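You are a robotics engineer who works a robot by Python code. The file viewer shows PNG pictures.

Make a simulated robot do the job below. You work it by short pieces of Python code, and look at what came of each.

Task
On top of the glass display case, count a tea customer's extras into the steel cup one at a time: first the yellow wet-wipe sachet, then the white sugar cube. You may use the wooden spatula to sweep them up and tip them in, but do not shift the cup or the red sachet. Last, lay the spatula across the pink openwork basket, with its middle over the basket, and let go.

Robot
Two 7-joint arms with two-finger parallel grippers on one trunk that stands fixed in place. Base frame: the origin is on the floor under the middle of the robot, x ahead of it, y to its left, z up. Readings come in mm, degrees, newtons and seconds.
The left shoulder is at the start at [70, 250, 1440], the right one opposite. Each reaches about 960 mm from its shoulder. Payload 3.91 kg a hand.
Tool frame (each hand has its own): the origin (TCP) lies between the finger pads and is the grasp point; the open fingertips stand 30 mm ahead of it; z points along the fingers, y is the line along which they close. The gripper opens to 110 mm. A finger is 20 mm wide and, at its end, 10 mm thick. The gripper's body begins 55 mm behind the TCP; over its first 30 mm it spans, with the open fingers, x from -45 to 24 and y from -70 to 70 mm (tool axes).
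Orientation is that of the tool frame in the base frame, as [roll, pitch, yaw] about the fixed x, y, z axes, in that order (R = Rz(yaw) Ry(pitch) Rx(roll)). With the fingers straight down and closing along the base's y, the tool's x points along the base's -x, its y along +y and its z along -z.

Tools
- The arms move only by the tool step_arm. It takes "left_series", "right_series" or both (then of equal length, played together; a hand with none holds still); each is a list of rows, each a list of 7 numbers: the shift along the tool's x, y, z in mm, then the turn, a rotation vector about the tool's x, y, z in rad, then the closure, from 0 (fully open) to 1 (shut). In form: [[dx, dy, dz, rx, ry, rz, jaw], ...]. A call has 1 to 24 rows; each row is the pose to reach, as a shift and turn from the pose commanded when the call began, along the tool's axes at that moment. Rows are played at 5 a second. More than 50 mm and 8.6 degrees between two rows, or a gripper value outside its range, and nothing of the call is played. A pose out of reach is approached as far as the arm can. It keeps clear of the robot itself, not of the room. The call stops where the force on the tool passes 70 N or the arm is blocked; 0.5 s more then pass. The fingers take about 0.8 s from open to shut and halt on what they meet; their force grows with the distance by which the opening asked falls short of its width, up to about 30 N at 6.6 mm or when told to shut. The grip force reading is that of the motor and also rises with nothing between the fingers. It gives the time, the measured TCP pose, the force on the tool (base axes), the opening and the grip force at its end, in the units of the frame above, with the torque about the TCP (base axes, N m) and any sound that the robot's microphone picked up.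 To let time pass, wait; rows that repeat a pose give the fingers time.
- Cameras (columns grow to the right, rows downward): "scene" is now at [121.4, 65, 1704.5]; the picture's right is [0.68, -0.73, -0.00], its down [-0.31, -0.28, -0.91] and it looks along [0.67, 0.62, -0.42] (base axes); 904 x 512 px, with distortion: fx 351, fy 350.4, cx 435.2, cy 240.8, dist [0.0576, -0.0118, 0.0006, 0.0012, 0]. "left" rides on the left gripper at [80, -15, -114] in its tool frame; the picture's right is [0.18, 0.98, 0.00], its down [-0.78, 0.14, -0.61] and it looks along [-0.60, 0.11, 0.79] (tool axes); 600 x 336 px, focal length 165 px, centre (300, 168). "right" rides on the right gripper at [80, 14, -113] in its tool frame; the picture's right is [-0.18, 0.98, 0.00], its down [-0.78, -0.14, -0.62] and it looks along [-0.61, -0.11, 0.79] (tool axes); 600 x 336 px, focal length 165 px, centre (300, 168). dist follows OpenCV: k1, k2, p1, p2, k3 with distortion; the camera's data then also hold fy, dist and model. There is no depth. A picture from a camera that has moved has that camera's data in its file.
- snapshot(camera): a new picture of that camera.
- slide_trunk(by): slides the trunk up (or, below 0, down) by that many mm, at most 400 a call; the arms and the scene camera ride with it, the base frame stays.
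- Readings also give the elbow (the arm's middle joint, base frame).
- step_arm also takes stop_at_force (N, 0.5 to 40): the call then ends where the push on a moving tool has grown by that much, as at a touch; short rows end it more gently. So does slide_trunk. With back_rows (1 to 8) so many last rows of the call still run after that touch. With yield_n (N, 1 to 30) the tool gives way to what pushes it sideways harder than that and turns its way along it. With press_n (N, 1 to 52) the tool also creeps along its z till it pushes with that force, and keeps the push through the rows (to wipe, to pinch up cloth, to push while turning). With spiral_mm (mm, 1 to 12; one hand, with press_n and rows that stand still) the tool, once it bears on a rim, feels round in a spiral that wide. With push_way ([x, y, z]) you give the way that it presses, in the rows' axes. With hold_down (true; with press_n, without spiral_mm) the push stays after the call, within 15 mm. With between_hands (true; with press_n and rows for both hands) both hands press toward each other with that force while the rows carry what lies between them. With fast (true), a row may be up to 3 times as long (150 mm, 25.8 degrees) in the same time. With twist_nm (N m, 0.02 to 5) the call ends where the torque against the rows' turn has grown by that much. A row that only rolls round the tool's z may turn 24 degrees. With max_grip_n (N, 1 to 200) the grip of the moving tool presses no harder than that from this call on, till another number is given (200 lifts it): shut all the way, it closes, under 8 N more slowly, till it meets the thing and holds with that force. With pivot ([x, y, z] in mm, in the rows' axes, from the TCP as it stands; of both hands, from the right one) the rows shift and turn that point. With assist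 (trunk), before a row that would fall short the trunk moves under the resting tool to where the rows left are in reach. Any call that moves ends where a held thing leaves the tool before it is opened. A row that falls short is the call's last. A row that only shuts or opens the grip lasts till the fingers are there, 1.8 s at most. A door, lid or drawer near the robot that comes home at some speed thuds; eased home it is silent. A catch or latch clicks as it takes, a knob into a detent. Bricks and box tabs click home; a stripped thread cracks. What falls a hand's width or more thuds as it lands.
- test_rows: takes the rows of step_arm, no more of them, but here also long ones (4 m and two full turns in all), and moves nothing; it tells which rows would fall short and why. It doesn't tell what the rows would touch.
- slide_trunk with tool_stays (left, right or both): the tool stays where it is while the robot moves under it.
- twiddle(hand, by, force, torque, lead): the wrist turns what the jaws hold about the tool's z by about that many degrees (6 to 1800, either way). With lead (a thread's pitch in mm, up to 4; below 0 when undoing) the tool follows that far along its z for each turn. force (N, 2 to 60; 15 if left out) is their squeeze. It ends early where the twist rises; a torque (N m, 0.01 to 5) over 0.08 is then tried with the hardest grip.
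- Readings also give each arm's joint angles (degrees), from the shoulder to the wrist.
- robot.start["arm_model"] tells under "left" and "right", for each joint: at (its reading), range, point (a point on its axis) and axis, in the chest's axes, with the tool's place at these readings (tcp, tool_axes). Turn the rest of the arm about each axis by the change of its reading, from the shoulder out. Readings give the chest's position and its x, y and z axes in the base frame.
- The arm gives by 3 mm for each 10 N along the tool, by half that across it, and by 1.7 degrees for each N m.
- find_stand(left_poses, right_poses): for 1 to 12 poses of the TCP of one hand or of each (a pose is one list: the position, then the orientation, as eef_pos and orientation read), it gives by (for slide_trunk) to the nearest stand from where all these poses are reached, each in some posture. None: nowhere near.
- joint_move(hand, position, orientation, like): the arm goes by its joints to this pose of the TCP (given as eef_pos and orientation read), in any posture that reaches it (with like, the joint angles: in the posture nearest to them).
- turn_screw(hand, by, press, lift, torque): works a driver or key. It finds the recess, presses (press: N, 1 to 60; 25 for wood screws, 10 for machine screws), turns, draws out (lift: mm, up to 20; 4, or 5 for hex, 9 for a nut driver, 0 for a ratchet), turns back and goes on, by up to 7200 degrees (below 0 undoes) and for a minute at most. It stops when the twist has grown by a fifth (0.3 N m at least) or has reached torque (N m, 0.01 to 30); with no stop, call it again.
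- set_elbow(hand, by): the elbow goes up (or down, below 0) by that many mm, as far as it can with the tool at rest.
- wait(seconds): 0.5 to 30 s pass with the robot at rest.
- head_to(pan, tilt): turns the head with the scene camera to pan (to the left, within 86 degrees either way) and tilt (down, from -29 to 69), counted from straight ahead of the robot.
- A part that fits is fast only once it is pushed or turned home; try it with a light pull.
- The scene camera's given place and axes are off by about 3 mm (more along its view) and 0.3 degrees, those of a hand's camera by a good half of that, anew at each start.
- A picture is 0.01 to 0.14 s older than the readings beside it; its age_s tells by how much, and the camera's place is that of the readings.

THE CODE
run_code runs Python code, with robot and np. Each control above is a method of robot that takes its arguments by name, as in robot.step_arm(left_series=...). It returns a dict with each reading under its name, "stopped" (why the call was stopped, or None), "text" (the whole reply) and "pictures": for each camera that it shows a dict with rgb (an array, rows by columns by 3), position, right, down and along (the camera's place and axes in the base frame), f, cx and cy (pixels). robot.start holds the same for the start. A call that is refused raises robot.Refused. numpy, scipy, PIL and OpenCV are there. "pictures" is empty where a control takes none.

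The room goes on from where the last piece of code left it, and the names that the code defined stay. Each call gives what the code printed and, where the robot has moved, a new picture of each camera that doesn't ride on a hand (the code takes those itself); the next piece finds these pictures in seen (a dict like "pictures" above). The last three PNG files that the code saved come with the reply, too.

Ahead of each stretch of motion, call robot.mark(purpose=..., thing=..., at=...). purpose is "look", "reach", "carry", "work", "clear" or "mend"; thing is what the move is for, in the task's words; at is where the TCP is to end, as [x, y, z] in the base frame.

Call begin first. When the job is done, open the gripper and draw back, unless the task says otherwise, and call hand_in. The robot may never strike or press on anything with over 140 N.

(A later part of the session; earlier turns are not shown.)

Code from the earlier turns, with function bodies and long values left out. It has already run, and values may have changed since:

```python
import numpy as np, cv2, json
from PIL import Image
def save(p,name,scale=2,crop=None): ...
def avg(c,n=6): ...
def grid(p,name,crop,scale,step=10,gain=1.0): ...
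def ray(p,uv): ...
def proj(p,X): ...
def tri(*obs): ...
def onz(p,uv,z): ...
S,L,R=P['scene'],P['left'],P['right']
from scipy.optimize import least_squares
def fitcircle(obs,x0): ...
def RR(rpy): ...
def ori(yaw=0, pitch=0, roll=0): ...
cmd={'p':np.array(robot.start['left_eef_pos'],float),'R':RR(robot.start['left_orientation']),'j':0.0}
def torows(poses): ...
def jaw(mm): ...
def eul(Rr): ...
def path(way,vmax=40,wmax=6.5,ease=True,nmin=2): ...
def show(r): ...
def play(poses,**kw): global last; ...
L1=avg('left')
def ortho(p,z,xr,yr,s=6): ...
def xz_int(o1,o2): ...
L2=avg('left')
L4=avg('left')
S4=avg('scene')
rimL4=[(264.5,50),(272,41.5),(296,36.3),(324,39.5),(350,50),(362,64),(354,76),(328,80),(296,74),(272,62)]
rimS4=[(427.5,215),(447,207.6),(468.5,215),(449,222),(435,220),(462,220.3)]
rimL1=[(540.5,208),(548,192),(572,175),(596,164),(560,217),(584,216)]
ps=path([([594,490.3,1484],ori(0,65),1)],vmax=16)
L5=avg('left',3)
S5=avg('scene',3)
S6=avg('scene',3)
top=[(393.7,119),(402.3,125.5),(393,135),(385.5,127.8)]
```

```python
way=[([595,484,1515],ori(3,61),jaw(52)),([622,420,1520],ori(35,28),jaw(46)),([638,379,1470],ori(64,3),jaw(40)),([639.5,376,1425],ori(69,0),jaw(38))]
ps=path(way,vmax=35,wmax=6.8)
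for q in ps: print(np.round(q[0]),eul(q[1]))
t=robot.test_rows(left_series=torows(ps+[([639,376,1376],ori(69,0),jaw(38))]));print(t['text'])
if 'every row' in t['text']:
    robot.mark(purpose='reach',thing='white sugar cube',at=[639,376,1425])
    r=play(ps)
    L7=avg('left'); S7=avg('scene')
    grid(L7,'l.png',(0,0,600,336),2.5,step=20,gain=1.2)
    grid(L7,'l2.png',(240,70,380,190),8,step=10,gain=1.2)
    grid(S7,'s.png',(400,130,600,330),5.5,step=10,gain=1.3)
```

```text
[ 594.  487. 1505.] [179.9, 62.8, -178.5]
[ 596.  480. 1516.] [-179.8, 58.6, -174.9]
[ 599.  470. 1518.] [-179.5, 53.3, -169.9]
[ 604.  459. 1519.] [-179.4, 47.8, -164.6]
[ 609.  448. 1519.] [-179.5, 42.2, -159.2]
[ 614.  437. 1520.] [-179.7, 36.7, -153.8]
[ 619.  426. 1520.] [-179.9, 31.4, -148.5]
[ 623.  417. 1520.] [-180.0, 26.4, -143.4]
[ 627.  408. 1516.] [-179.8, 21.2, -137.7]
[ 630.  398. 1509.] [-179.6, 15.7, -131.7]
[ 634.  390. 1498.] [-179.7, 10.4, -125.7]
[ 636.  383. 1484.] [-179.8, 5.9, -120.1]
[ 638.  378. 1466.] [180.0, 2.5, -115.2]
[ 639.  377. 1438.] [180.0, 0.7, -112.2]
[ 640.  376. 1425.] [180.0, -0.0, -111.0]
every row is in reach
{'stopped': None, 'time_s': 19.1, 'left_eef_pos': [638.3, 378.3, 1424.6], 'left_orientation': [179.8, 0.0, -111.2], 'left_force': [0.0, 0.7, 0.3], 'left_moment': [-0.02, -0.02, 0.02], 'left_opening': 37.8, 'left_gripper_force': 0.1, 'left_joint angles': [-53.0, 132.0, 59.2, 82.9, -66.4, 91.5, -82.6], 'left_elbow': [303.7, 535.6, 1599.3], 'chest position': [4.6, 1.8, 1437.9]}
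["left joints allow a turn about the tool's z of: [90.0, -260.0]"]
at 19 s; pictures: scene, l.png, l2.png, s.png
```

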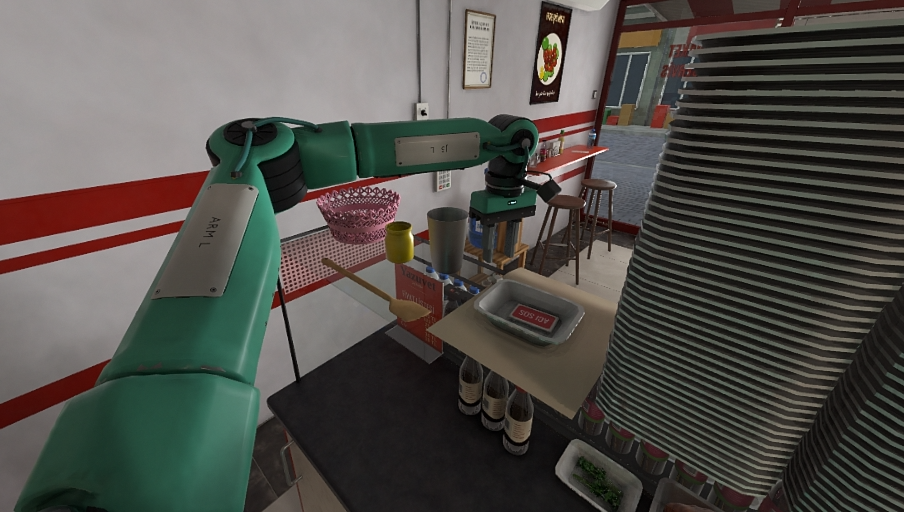

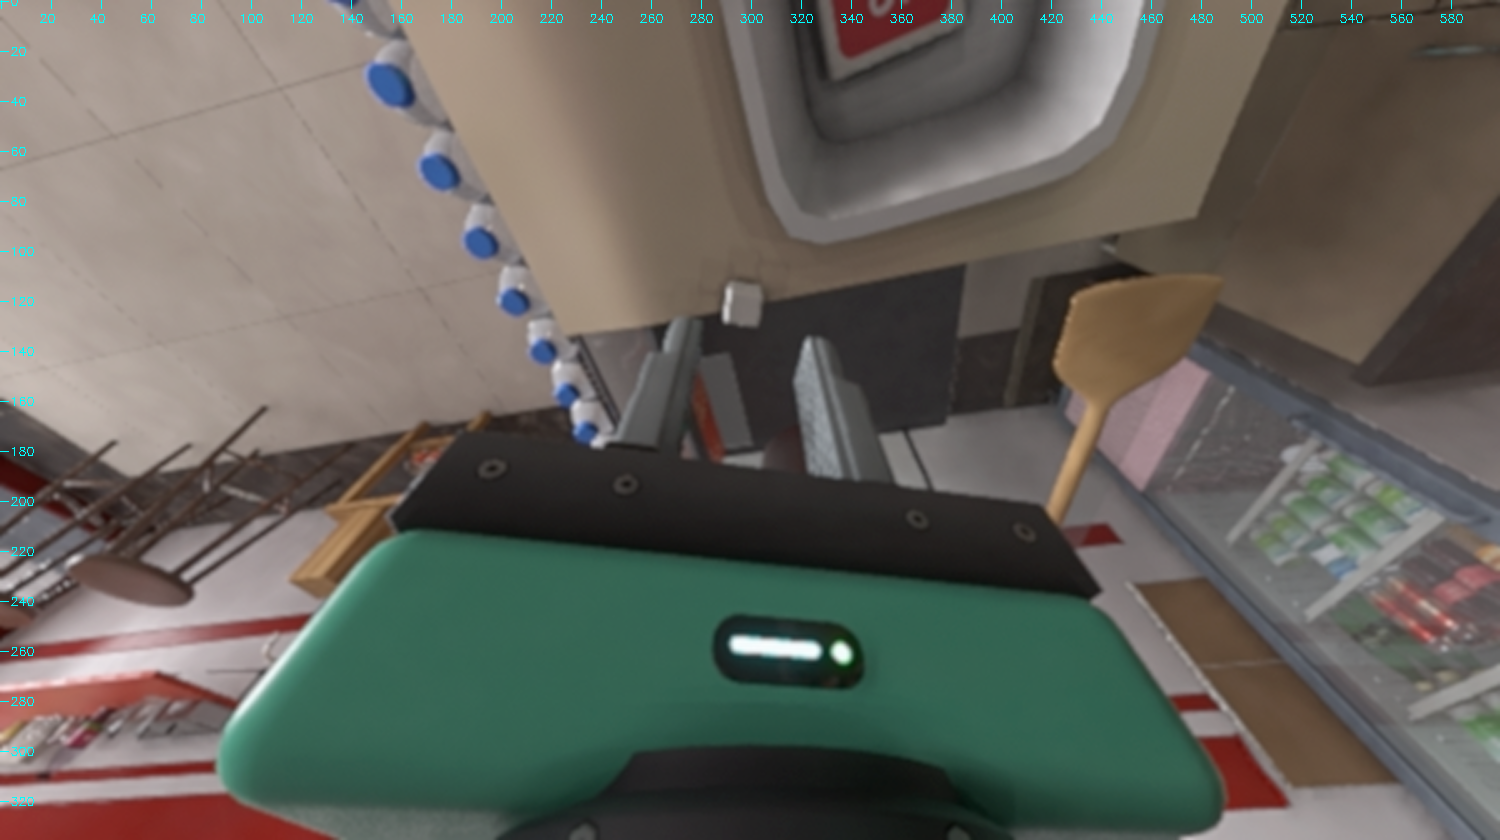

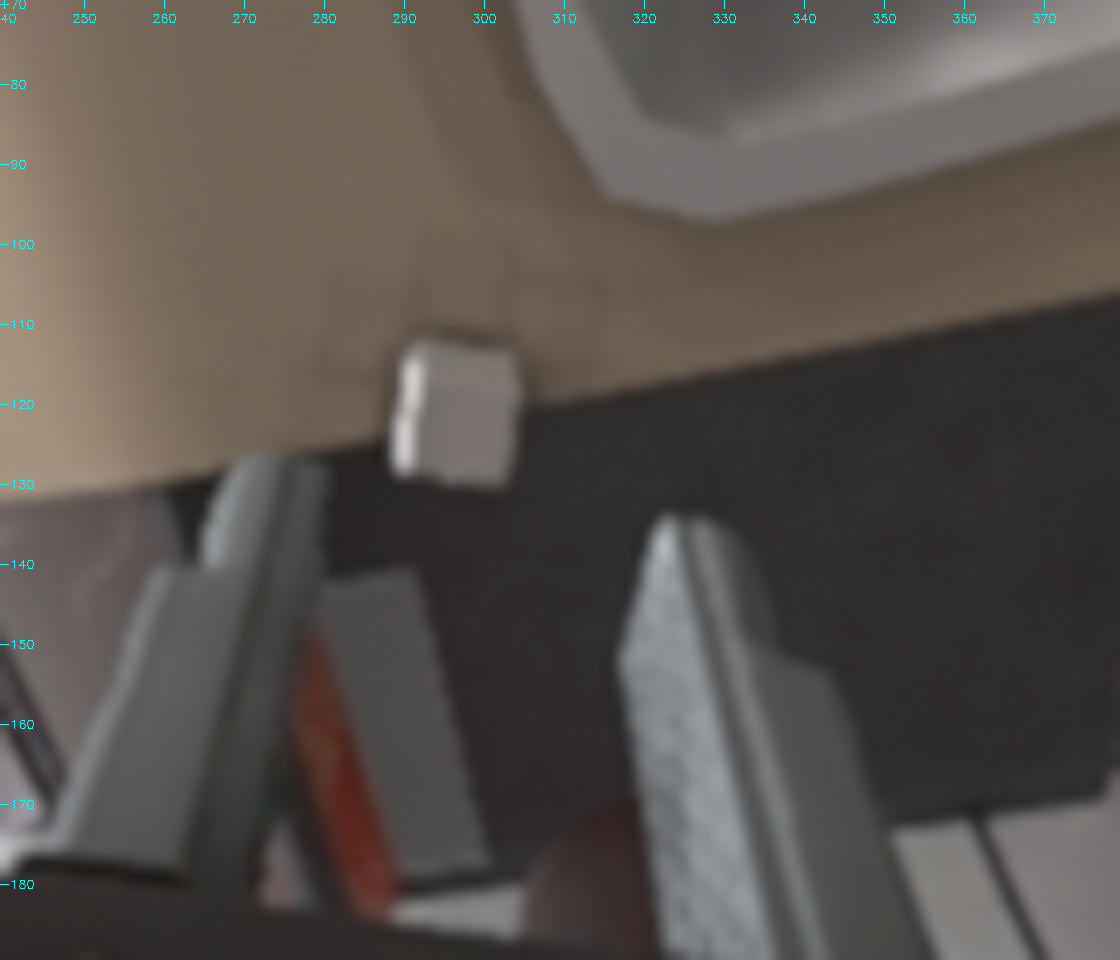

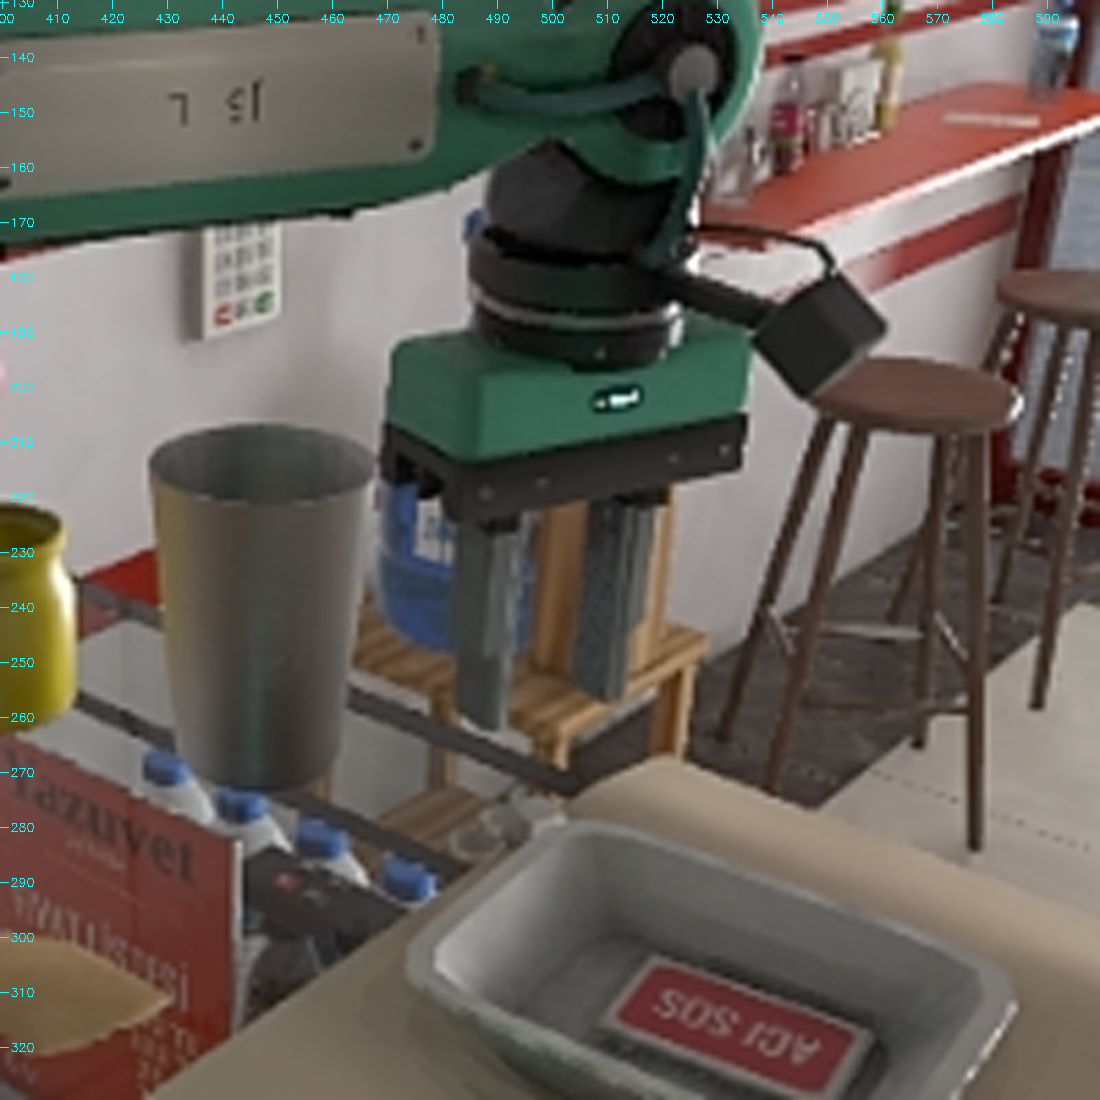

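```python
c=np.array([onz(L7,uv,1354) for uv in [(289.3,116.5),(304.5,118.5),(302.8,130.7),(288.3,129)]]); print(c,c.mean(0))
print(tri((L7,(302.8,130.7)),(L1,(402.3,125.5)),(L2,(450.5,136))),tri((L7,(288.3,129)),(L1,(393,135)),(L2,(434.5,150))))
cc=c.mean(0)
off=np.array(last['left_eef_pos'])-cmd['p']; print(off)
tgt=np.array([cc[0],cc[1],1375.5])-off*[1,1,0]*0.7
print(tgt)
if np.linalg.norm(cc[:2]-[639,376])<5:
    robot.mark(purpose='reach',thing='white sugar cube',at=tgt.round().tolist())
    r=play(path([([tgt[0],tgt[1],1400],ori(69),jaw(36)),(tgt,ori(69),jaw(34))],vmax=16))
    L8=avg('left',3)
    grid(L8,'l2.png',(240,70,380,190),8,step=10,gain=1.2)
```

```text
[[ 650.1  363.5 1354. ]
 [ 633.4  369.1 1354. ]
 [ 638.   383.7 1354. ]
 [ 654.7  378.2 1354. ]] [ 644.05   373.625 1354.   ]
(array([ 636.1,  385.1, 1354.1]), [[1.8, 0.8], [-1.2, 0.8], [-1.2, 0.5]]) (array([ 651.5,  380.1, 1354.3]), [[3.0, 1.1], [-1.7, 1.5], [-1.7, 0.5]])
[-1.2  2.3 -0.4]
[ 644.89   372.015 1375.5  ]
at 19 s; pictures: none, as the robot has not moved
```

```python
Rt=RR(last['left_orientation']); pt=np.array(last['left_eef_pos'])
print('cam in tool',Rt.inv().apply(L7['position']-pt))
def tool_hit(p,uv,Rt,pt,zt):
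    o,d=ray(p,uv); o=Rt.inv().apply(o-pt); d=Rt.inv().apply(d); return (o+d*(zt-o[2])/d[2]).round(1)
for uv in [(321.8,134),(316.8,151.5),(280.3,127.5)]: print(uv,tool_hit(L7,uv,Rt,pt,30))
print('cube in tool',Rt.inv().apply(cc-pt))
# rim corners seen from both hand views
for a,b in [((315,94),(370,111.7)),((329,97),(386,109)),((329,97),(396,98))]:
    print(onz(L7,a,1372),onz(L1,b,1372))
print('paper corner',onz(L7,(478,86.5),1342.3),onz(S7,(426.5,329),1342.3),onz(L,(296.5,113.3),1342.3),onz(R,(411,90.5),1342.3))
print('paper edge',[onz(L7,uv,1342.3) for uv in [(280,124.5),(330,116),(378,106.3)]],[onz(L1,uv,1342.3) for uv in [(420,70),(398,113),(380,146)]])
```

```text
cam in tool [  80.34874215  -16.71347979 -114.85904069]
(321.8, 134) [13.7 16.4 30. ]
(316.8, 151.5) [-6.3 16.4 30. ]
(280.3, 127.5) [ 13.1 -23.4  30. ]
cube in tool [ 2.27927249 -7.29785375 70.5749557 ]
[ 618.7  340.4 1372. ] [ 621.2  329.7 1372. ]
[ 605.8  345.7 1372. ] [ 615.3  345.4 1372. ]
[ 605.8  345.7 1372. ] [ 602.9  350.  1372. ]
paper corner [ 441.4  374.1 1342.3] [ 442.4  379.6 1342.3] [ 437.3  378.5 1342.3] [ 444.3  380.2 1342.3]
paper edge [array([ 665.4,  375.5, 1342.3]), array([ 603. ,  376.4, 1342.3]), array([ 546.9,  375.5, 1342.3])] [array([ 575.9,  378. , 1342.3]), array([ 624.1,  379.8, 1342.3]), array([ 673.3,  380.1, 1342.3])]
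at 19 s; pictures: none, as the robot has not moved
```

```python
tgt=np.array([643.8,375.8,1375.5])
robot.mark(purpose='reach',thing='white sugar cube',at=[643,378,1375])
r=play(path([([tgt[0],tgt[1],1400],ori(69),jaw(36)),(tgt,ori(69),jaw(34))],vmax=16))
L8=avg('left',3); S8=avg('scene',3)
grid(L8,'l2.png',(240,70,380,190),8,step=10,gain=1.2)
grid(S8,'s.png',(400,150,600,330),5.5,step=10,gain=1.3)
```

```text
{'stopped': None, 'time_s': 20.5, 'left_eef_pos': [642.2, 376.4, 1372.2], 'left_orientation': [-180.0, 0.2, -111.0], 'left_force': [-0.1, 0.4, -0.1], 'left_moment': [0.03, 0.0, 0.01], 'left_opening': 33.7, 'left_gripper_force': 0.0, 'left_joint angles': [-54.2, 132.4, 53.8, 85.2, -66.4, 84.4, -82.2], 'left_elbow': [305.9, 535.9, 1594.6], 'chest position': [4.8, 2.0, 1437.7]}
["left joints allow a turn about the tool's z of: [90.0, -260.0]"]
at 21 s; pictures: scene, l2.png, s.png
```

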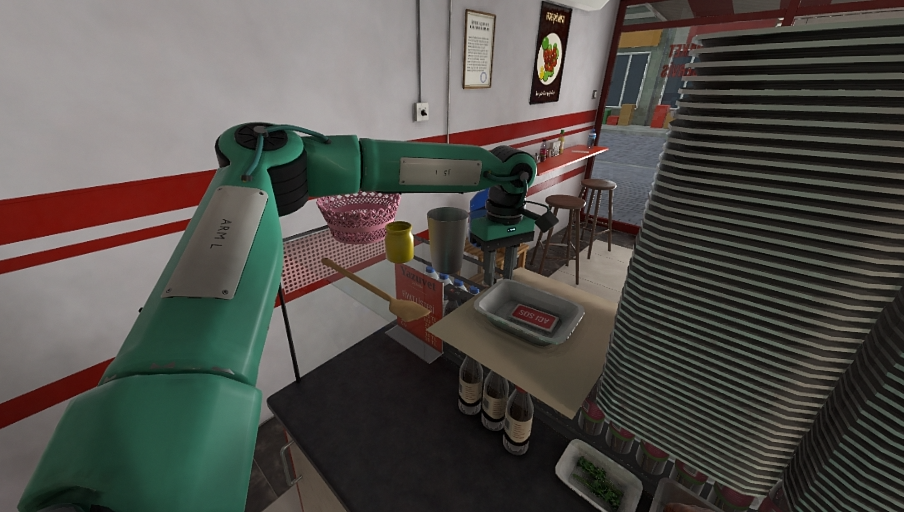

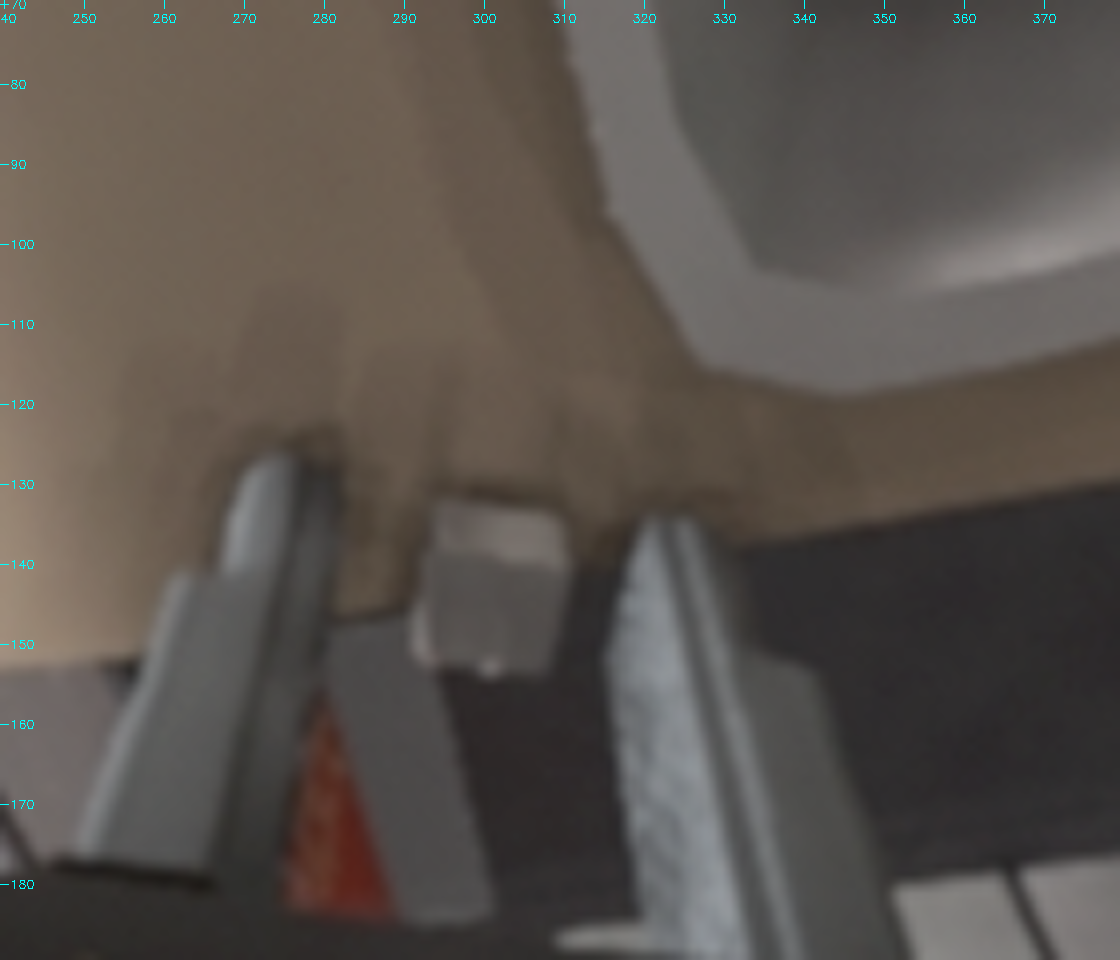

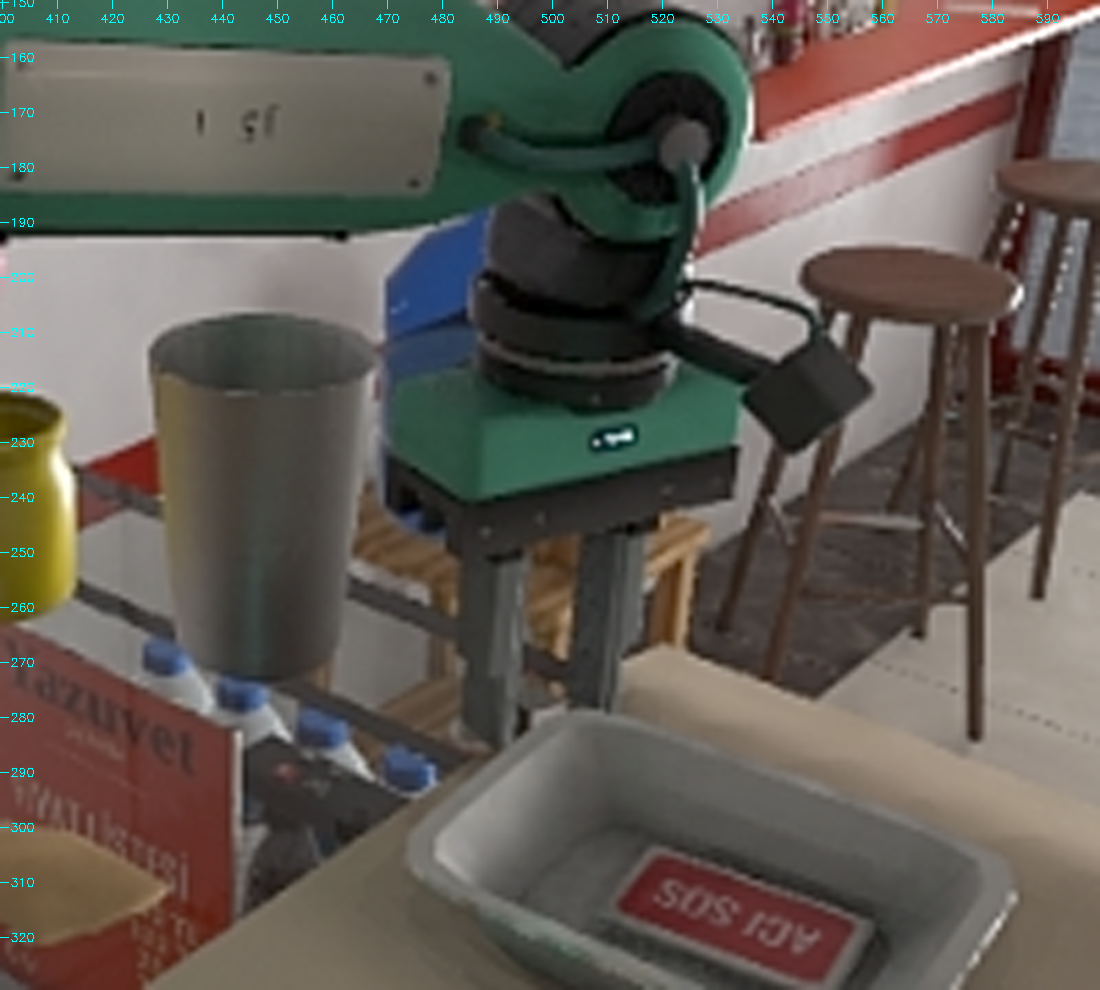

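```python
r=play([(cmd['p'],cmd['R'],1.0)],max_grip_n=7)
print(r['left_opening'])
if 11<r['left_opening']<19:
    p0=cmd['p'].copy()
    way=[(p0+[0,0,40],ori(69),1),([640,392,1485],ori(69),1),([630,440,1515],ori(69),1),([619,490.5,1508],ori(69),1)]
    ps=path(way,vmax=28)
    for q in ps: print(np.round(q[0]))
    t=robot.test_rows(left_series=torows(ps+[([619,490.5,1440],ori(69),1)]));print(t['text'])
    if 'every row' in t['text']:
        robot.mark(purpose='carry',thing='white sugar cube',at=[618,492,1508])
        r=play(ps)
        L9=avg('left'); S9=avg('scene')
        grid(L9,'l.png',(0,0,600,336),2.5,step=20,gain=1.2)
        grid(L9,'l2.png',(230,70,380,200),8,step=10,gain=1.6)
        grid(S9,'s.png',(380,130,540,300),6,step=10,gain=1.3)
```

```text
{'stopped': None, 'time_s': 22.3, 'left_eef_pos': [641.5, 375.9, 1374.3], 'left_orientation': [-179.9, 0.3, -111.0], 'left_force': [0.5, 0.4, 0.6], 'left_moment': [0.0, 0.01, 0.01], 'left_opening': 15.3, 'left_gripper_force': 7.3, 'left_joint angles': [-54.1, 132.4, 53.8, 85.2, -66.4, 84.4, -82.2], 'left_elbow': [302.8, 535.0, 1597.1], 'chest position': [4.6, 1.7, 1437.7]}
["left joints allow a turn about the tool's z of: [90.0, -260.0]"]
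15.3
[ 644.  376. 1388.]
[ 644.  376. 1410.]
[ 643.  378. 1438.]
[ 642.  384. 1465.]
[ 640.  393. 1487.]
[ 636.  413. 1505.]
[ 630.  439. 1515.]
[ 625.  464. 1514.]
[ 621.  482. 1511.]
[ 619.  490. 1508.]
every row is in reach
{'stopped': None, 'time_s': 24.7, 'left_eef_pos': [615.8, 491.0, 1507.7], 'left_orientation': [180.0, 0.0, -111.2], 'left_force': [-0.5, 0.4, -0.6], 'left_moment': [-0.01, 0.05, 0.02], 'left_opening': 15.3, 'left_gripper_force': 7.6, 'left_joint angles': [-43.1, 128.0, 53.9, 72.2, -65.6, 101.1, -97.5], 'left_elbow': [256.5, 552.3, 1622.5], 'chest position': [4.3, 2.3, 1438.4]}
["left joints allow a turn about the tool's z of: [70.0, -280.0]"]
at 25 s; pictures: scene, l.png, l2.png, s.png
```

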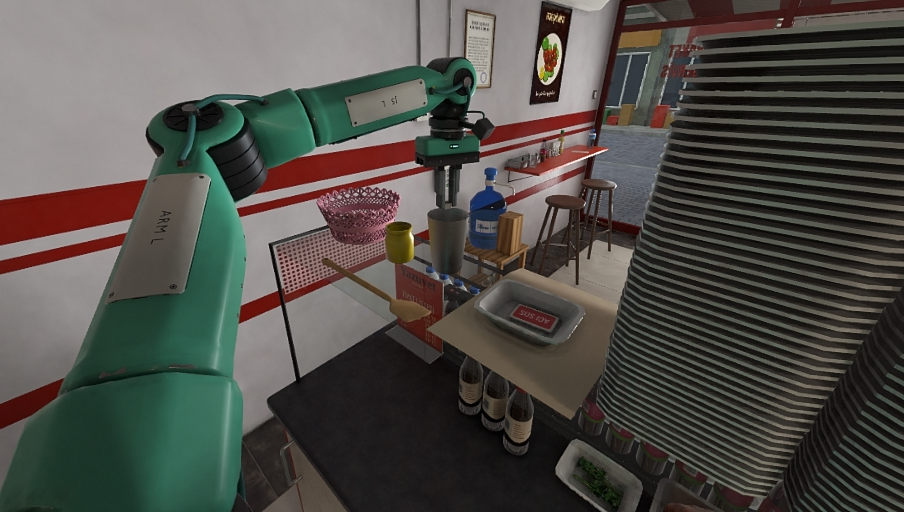

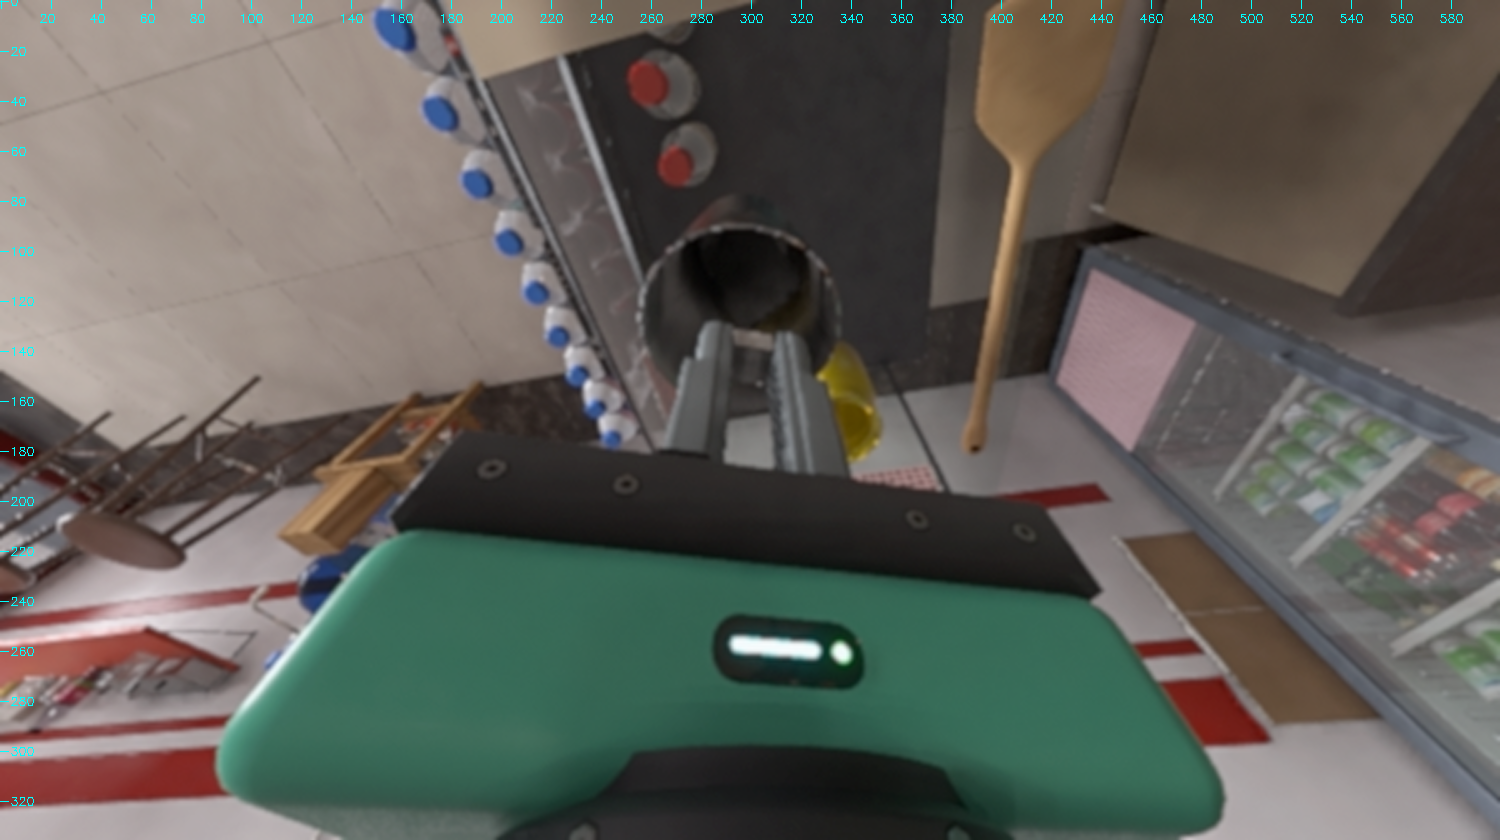

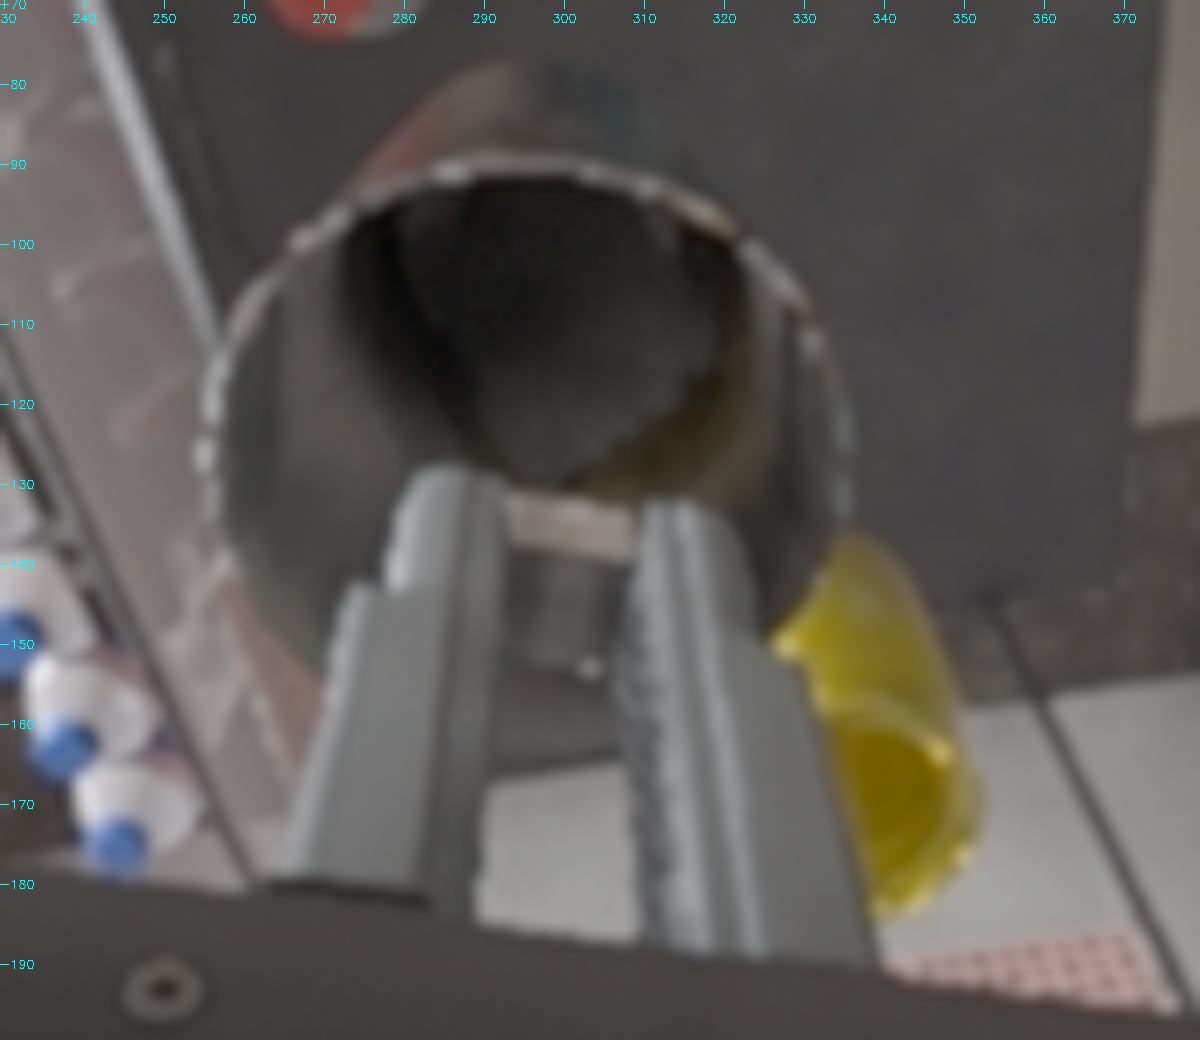

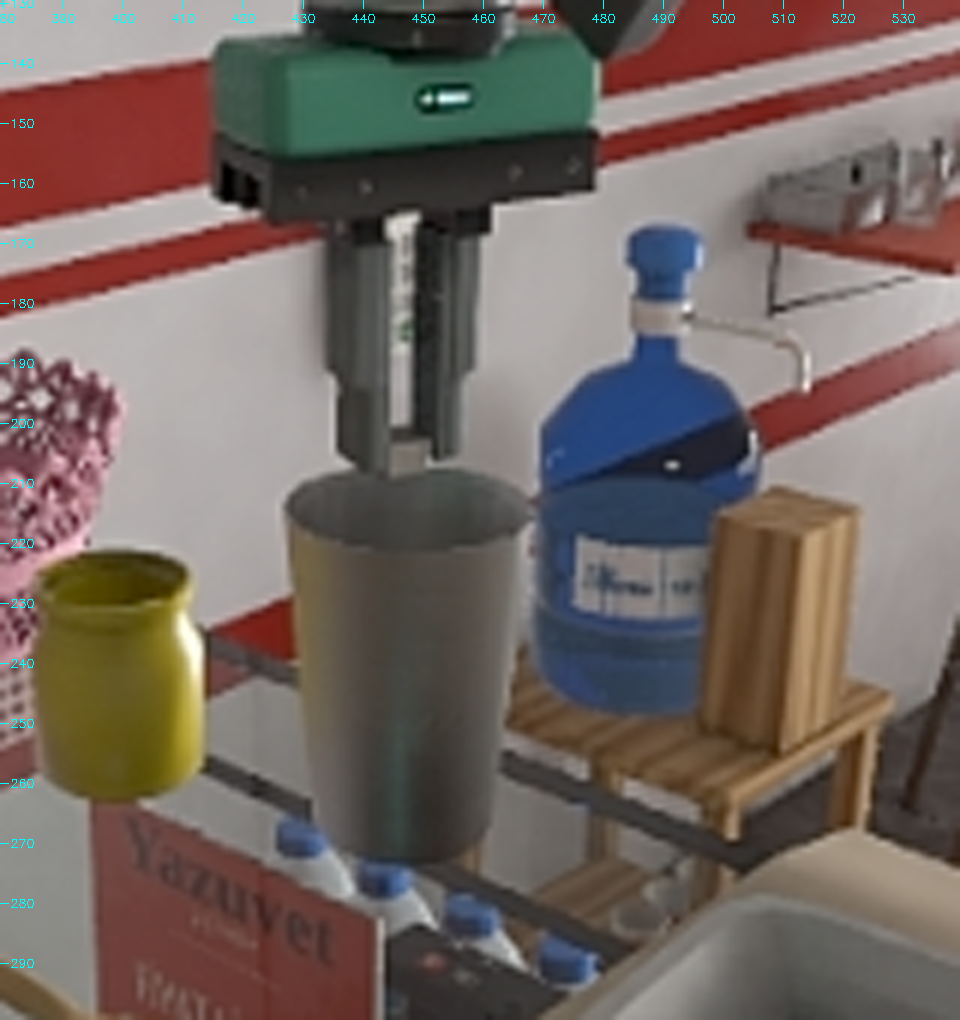

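```python
ims=[robot.snapshot(camera='left')['pictures']['left']['rgb'].astype(np.float32) for i in range(16)]
m=np.mean(ims,0)[80:170,245:345]
m=cv2.resize(m,None,fx=11,fy=11,interpolation=cv2.INTER_CUBIC)
Image.fromarray(np.clip(255*(np.clip(m,0,None)/70)**0.7,0,255).astype(np.uint8)).save('l2.png')
rim9=[(255,126),(258,112),(267,99.5),(286,91),(303,91),(319,96.5),(331,112),(335,123),(335,132),(257,140),(298,166)]
def fitxy(p,uvs,z,x0):
    c=np.array([onz(p,uv,z)[:2] for uv in uvs])
    r=least_squares(lambda x:np.linalg.norm(c-x[:2],axis=1)-x[2],x0); return r.x.round(1),r.fun.round(1)
print(fitxy(L9,rim9,1458,[617,490,40]))
Rt=RR(last['left_orientation']); pt=np.array(last['left_eef_pos'])
print('cam in tool',Rt.inv().apply(L9['position']-pt))
c=np.array([tool_hit(L9,uv,Rt,pt,50) for uv in rim9])[:,:2]
print(least_squares(lambda x:np.linalg.norm(c-x[:2],axis=1)-x[2],[0,0,40]).x)
print([tool_hit(L9,uv,Rt,pt,30) for uv in [(292.5,129.5),(310.5,132)]])
```

```text
(array([621.3, 489. ,  43.8]), array([-0.6, -0.1,  0.4,  0. ,  0. ,  1. , -0.5, -0.2, -0.6, -0.2,  0.7]))
cam in tool [  80.66289931  -15.19824579 -115.6       ]
[-0.28521838 -5.86279571 43.8825973 ]
[array([ 13.1, -10.1,  30. ]), array([13.7,  7.2, 30. ])]
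at 25 s; pictures: l2.png
```

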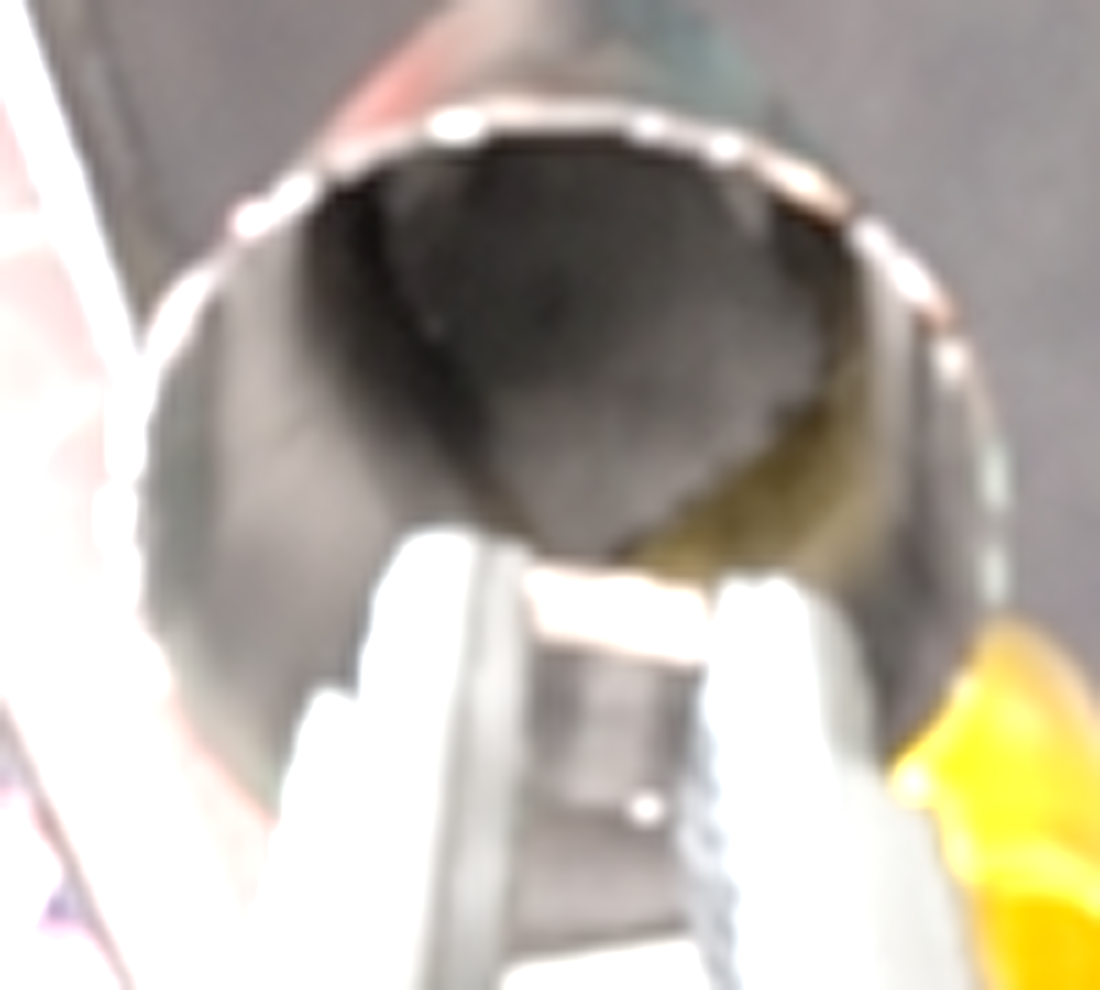

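```python
for z in (1390,1400,1410):
    a,b=onz(L9,(298,132),z),onz(L9,(321,113),z); print(z,a,b,np.linalg.norm(a-b))
robot.mark(purpose='carry',thing='white sugar cube',at=[621,491,1448])
r=play(path([([623,490.3,1485],ori(69),1),([623,490.3,1449],ori(69),1)],vmax=16))
L10=avg('left',6)
grid(L10,'l.png',(220,80,390,210),7,step=10,gain=1.6)
```

```text
1390 [ 625.   519.7 1390. ] [ 587.2  497.2 1390. ] 43.98965787545976
1400 [ 623.9  515.  1400. ] [ 587.8  493.5 1400. ] 42.017377357469634
1410 [ 622.9  510.3 1410. ] [ 588.3  489.7 1410. ] 40.26810151968929
{'stopped': None, 'time_s': 25.9, 'left_eef_pos': [621.5, 490.9, 1448.5], 'left_orientation': [179.9, 0.1, -111.2], 'left_force': [0.2, 0.8, 0.2], 'left_moment': [-0.03, 0.0, -0.01], 'left_opening': 15.3, 'left_gripper_force': 7.4, 'left_joint angles': [-46.6, 125.5, 52.8, 76.8, -67.4, 95.5, -95.8], 'left_elbow': [255.3, 564.2, 1598.9], 'chest position': [4.5, 2.1, 1438.2]}
["left joints allow a turn about the tool's z of: [70.0, -280.0]"]
at 26 s; pictures: scene, l.png
```

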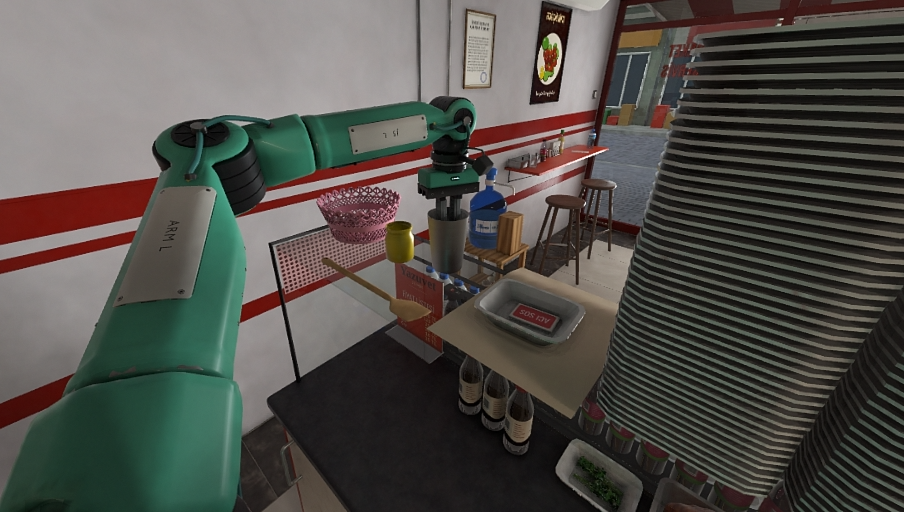

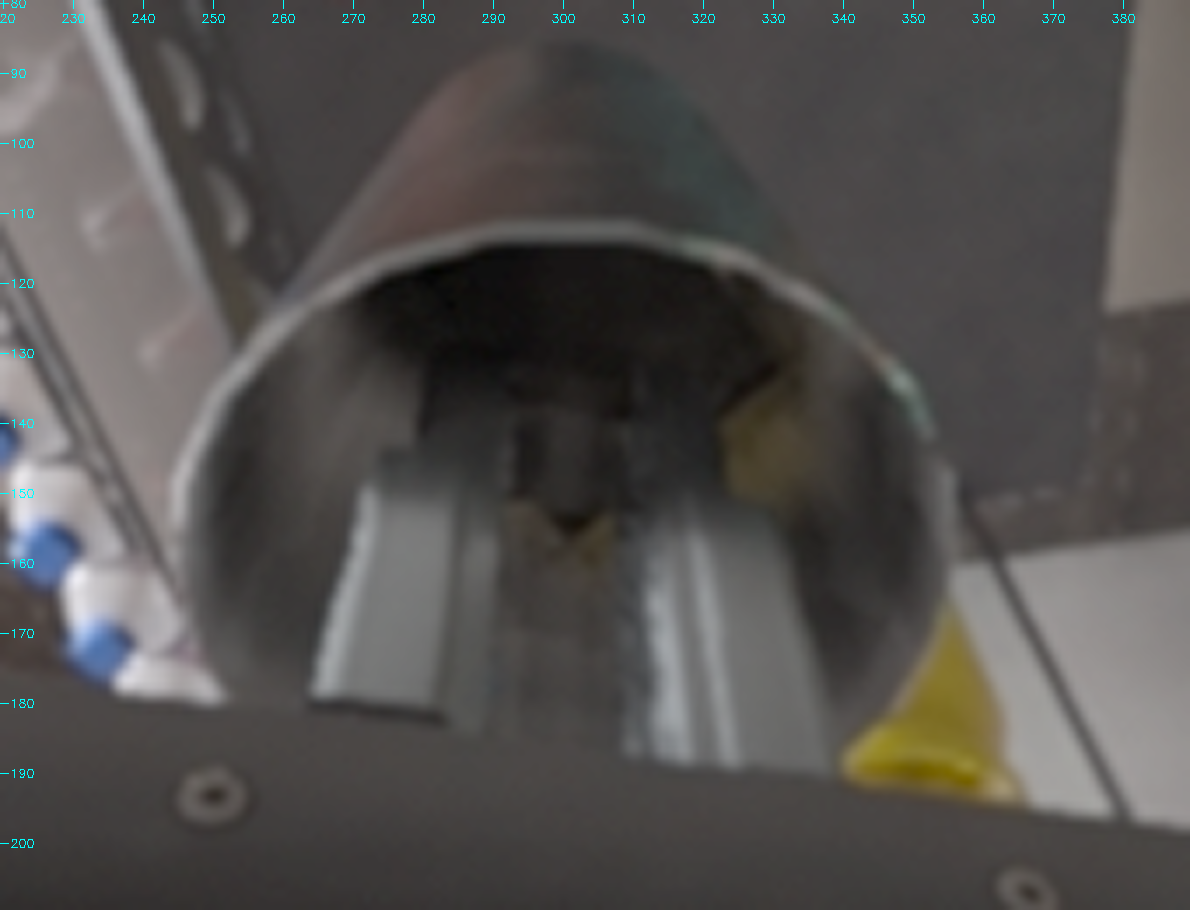

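```python
robot.mark(purpose='clear',thing='white sugar cube',at=[621,491,1512])
p0=cmd['p'].copy()
ps=[(p0,ori(69),jaw(25))]*3+[(p0+[0,0,dz],ori(69),jaw(25)) for dz in (8,24,44,58,64)]
r=play(ps)
L11=avg('left',16); S11=avg('scene')
m=L11['rgb'][70:170,245:345].astype(np.float32)
m=cv2.resize(m,None,fx=10,fy=10,interpolation=cv2.INTER_CUBIC)
Image.fromarray(np.clip(255*(np.clip(m,0,None)/110)**0.7,0,255).astype(np.uint8)).save('l2.png')
Image.fromarray(ortho(L11,1353,(390,520),(370,720),4)).save('o.png')
Image.fromarray(ortho(S11,1353,(390,520),(370,720),4)).save('o2.png')
```

```text
{'stopped': None, 'time_s': 28.1, 'left_eef_pos': [621.2, 490.8, 1514.3], 'left_orientation': [179.9, 0.0, -111.2], 'left_force': [-0.4, -0.1, -0.5], 'left_moment': [0.0, -0.02, -0.01], 'left_opening': 24.9, 'left_gripper_force': 0.1, 'left_joint angles': [-42.9, 129.4, 53.0, 70.4, -64.6, 101.3, -98.4], 'left_elbow': [258.5, 549.1, 1624.0], 'chest position': [4.6, 1.9, 1438.1]}
["left joints allow a turn about the tool's z of: [70.0, -280.0]"]
at 28 s; pictures: scene, l2.png, o.png, o2.png
```

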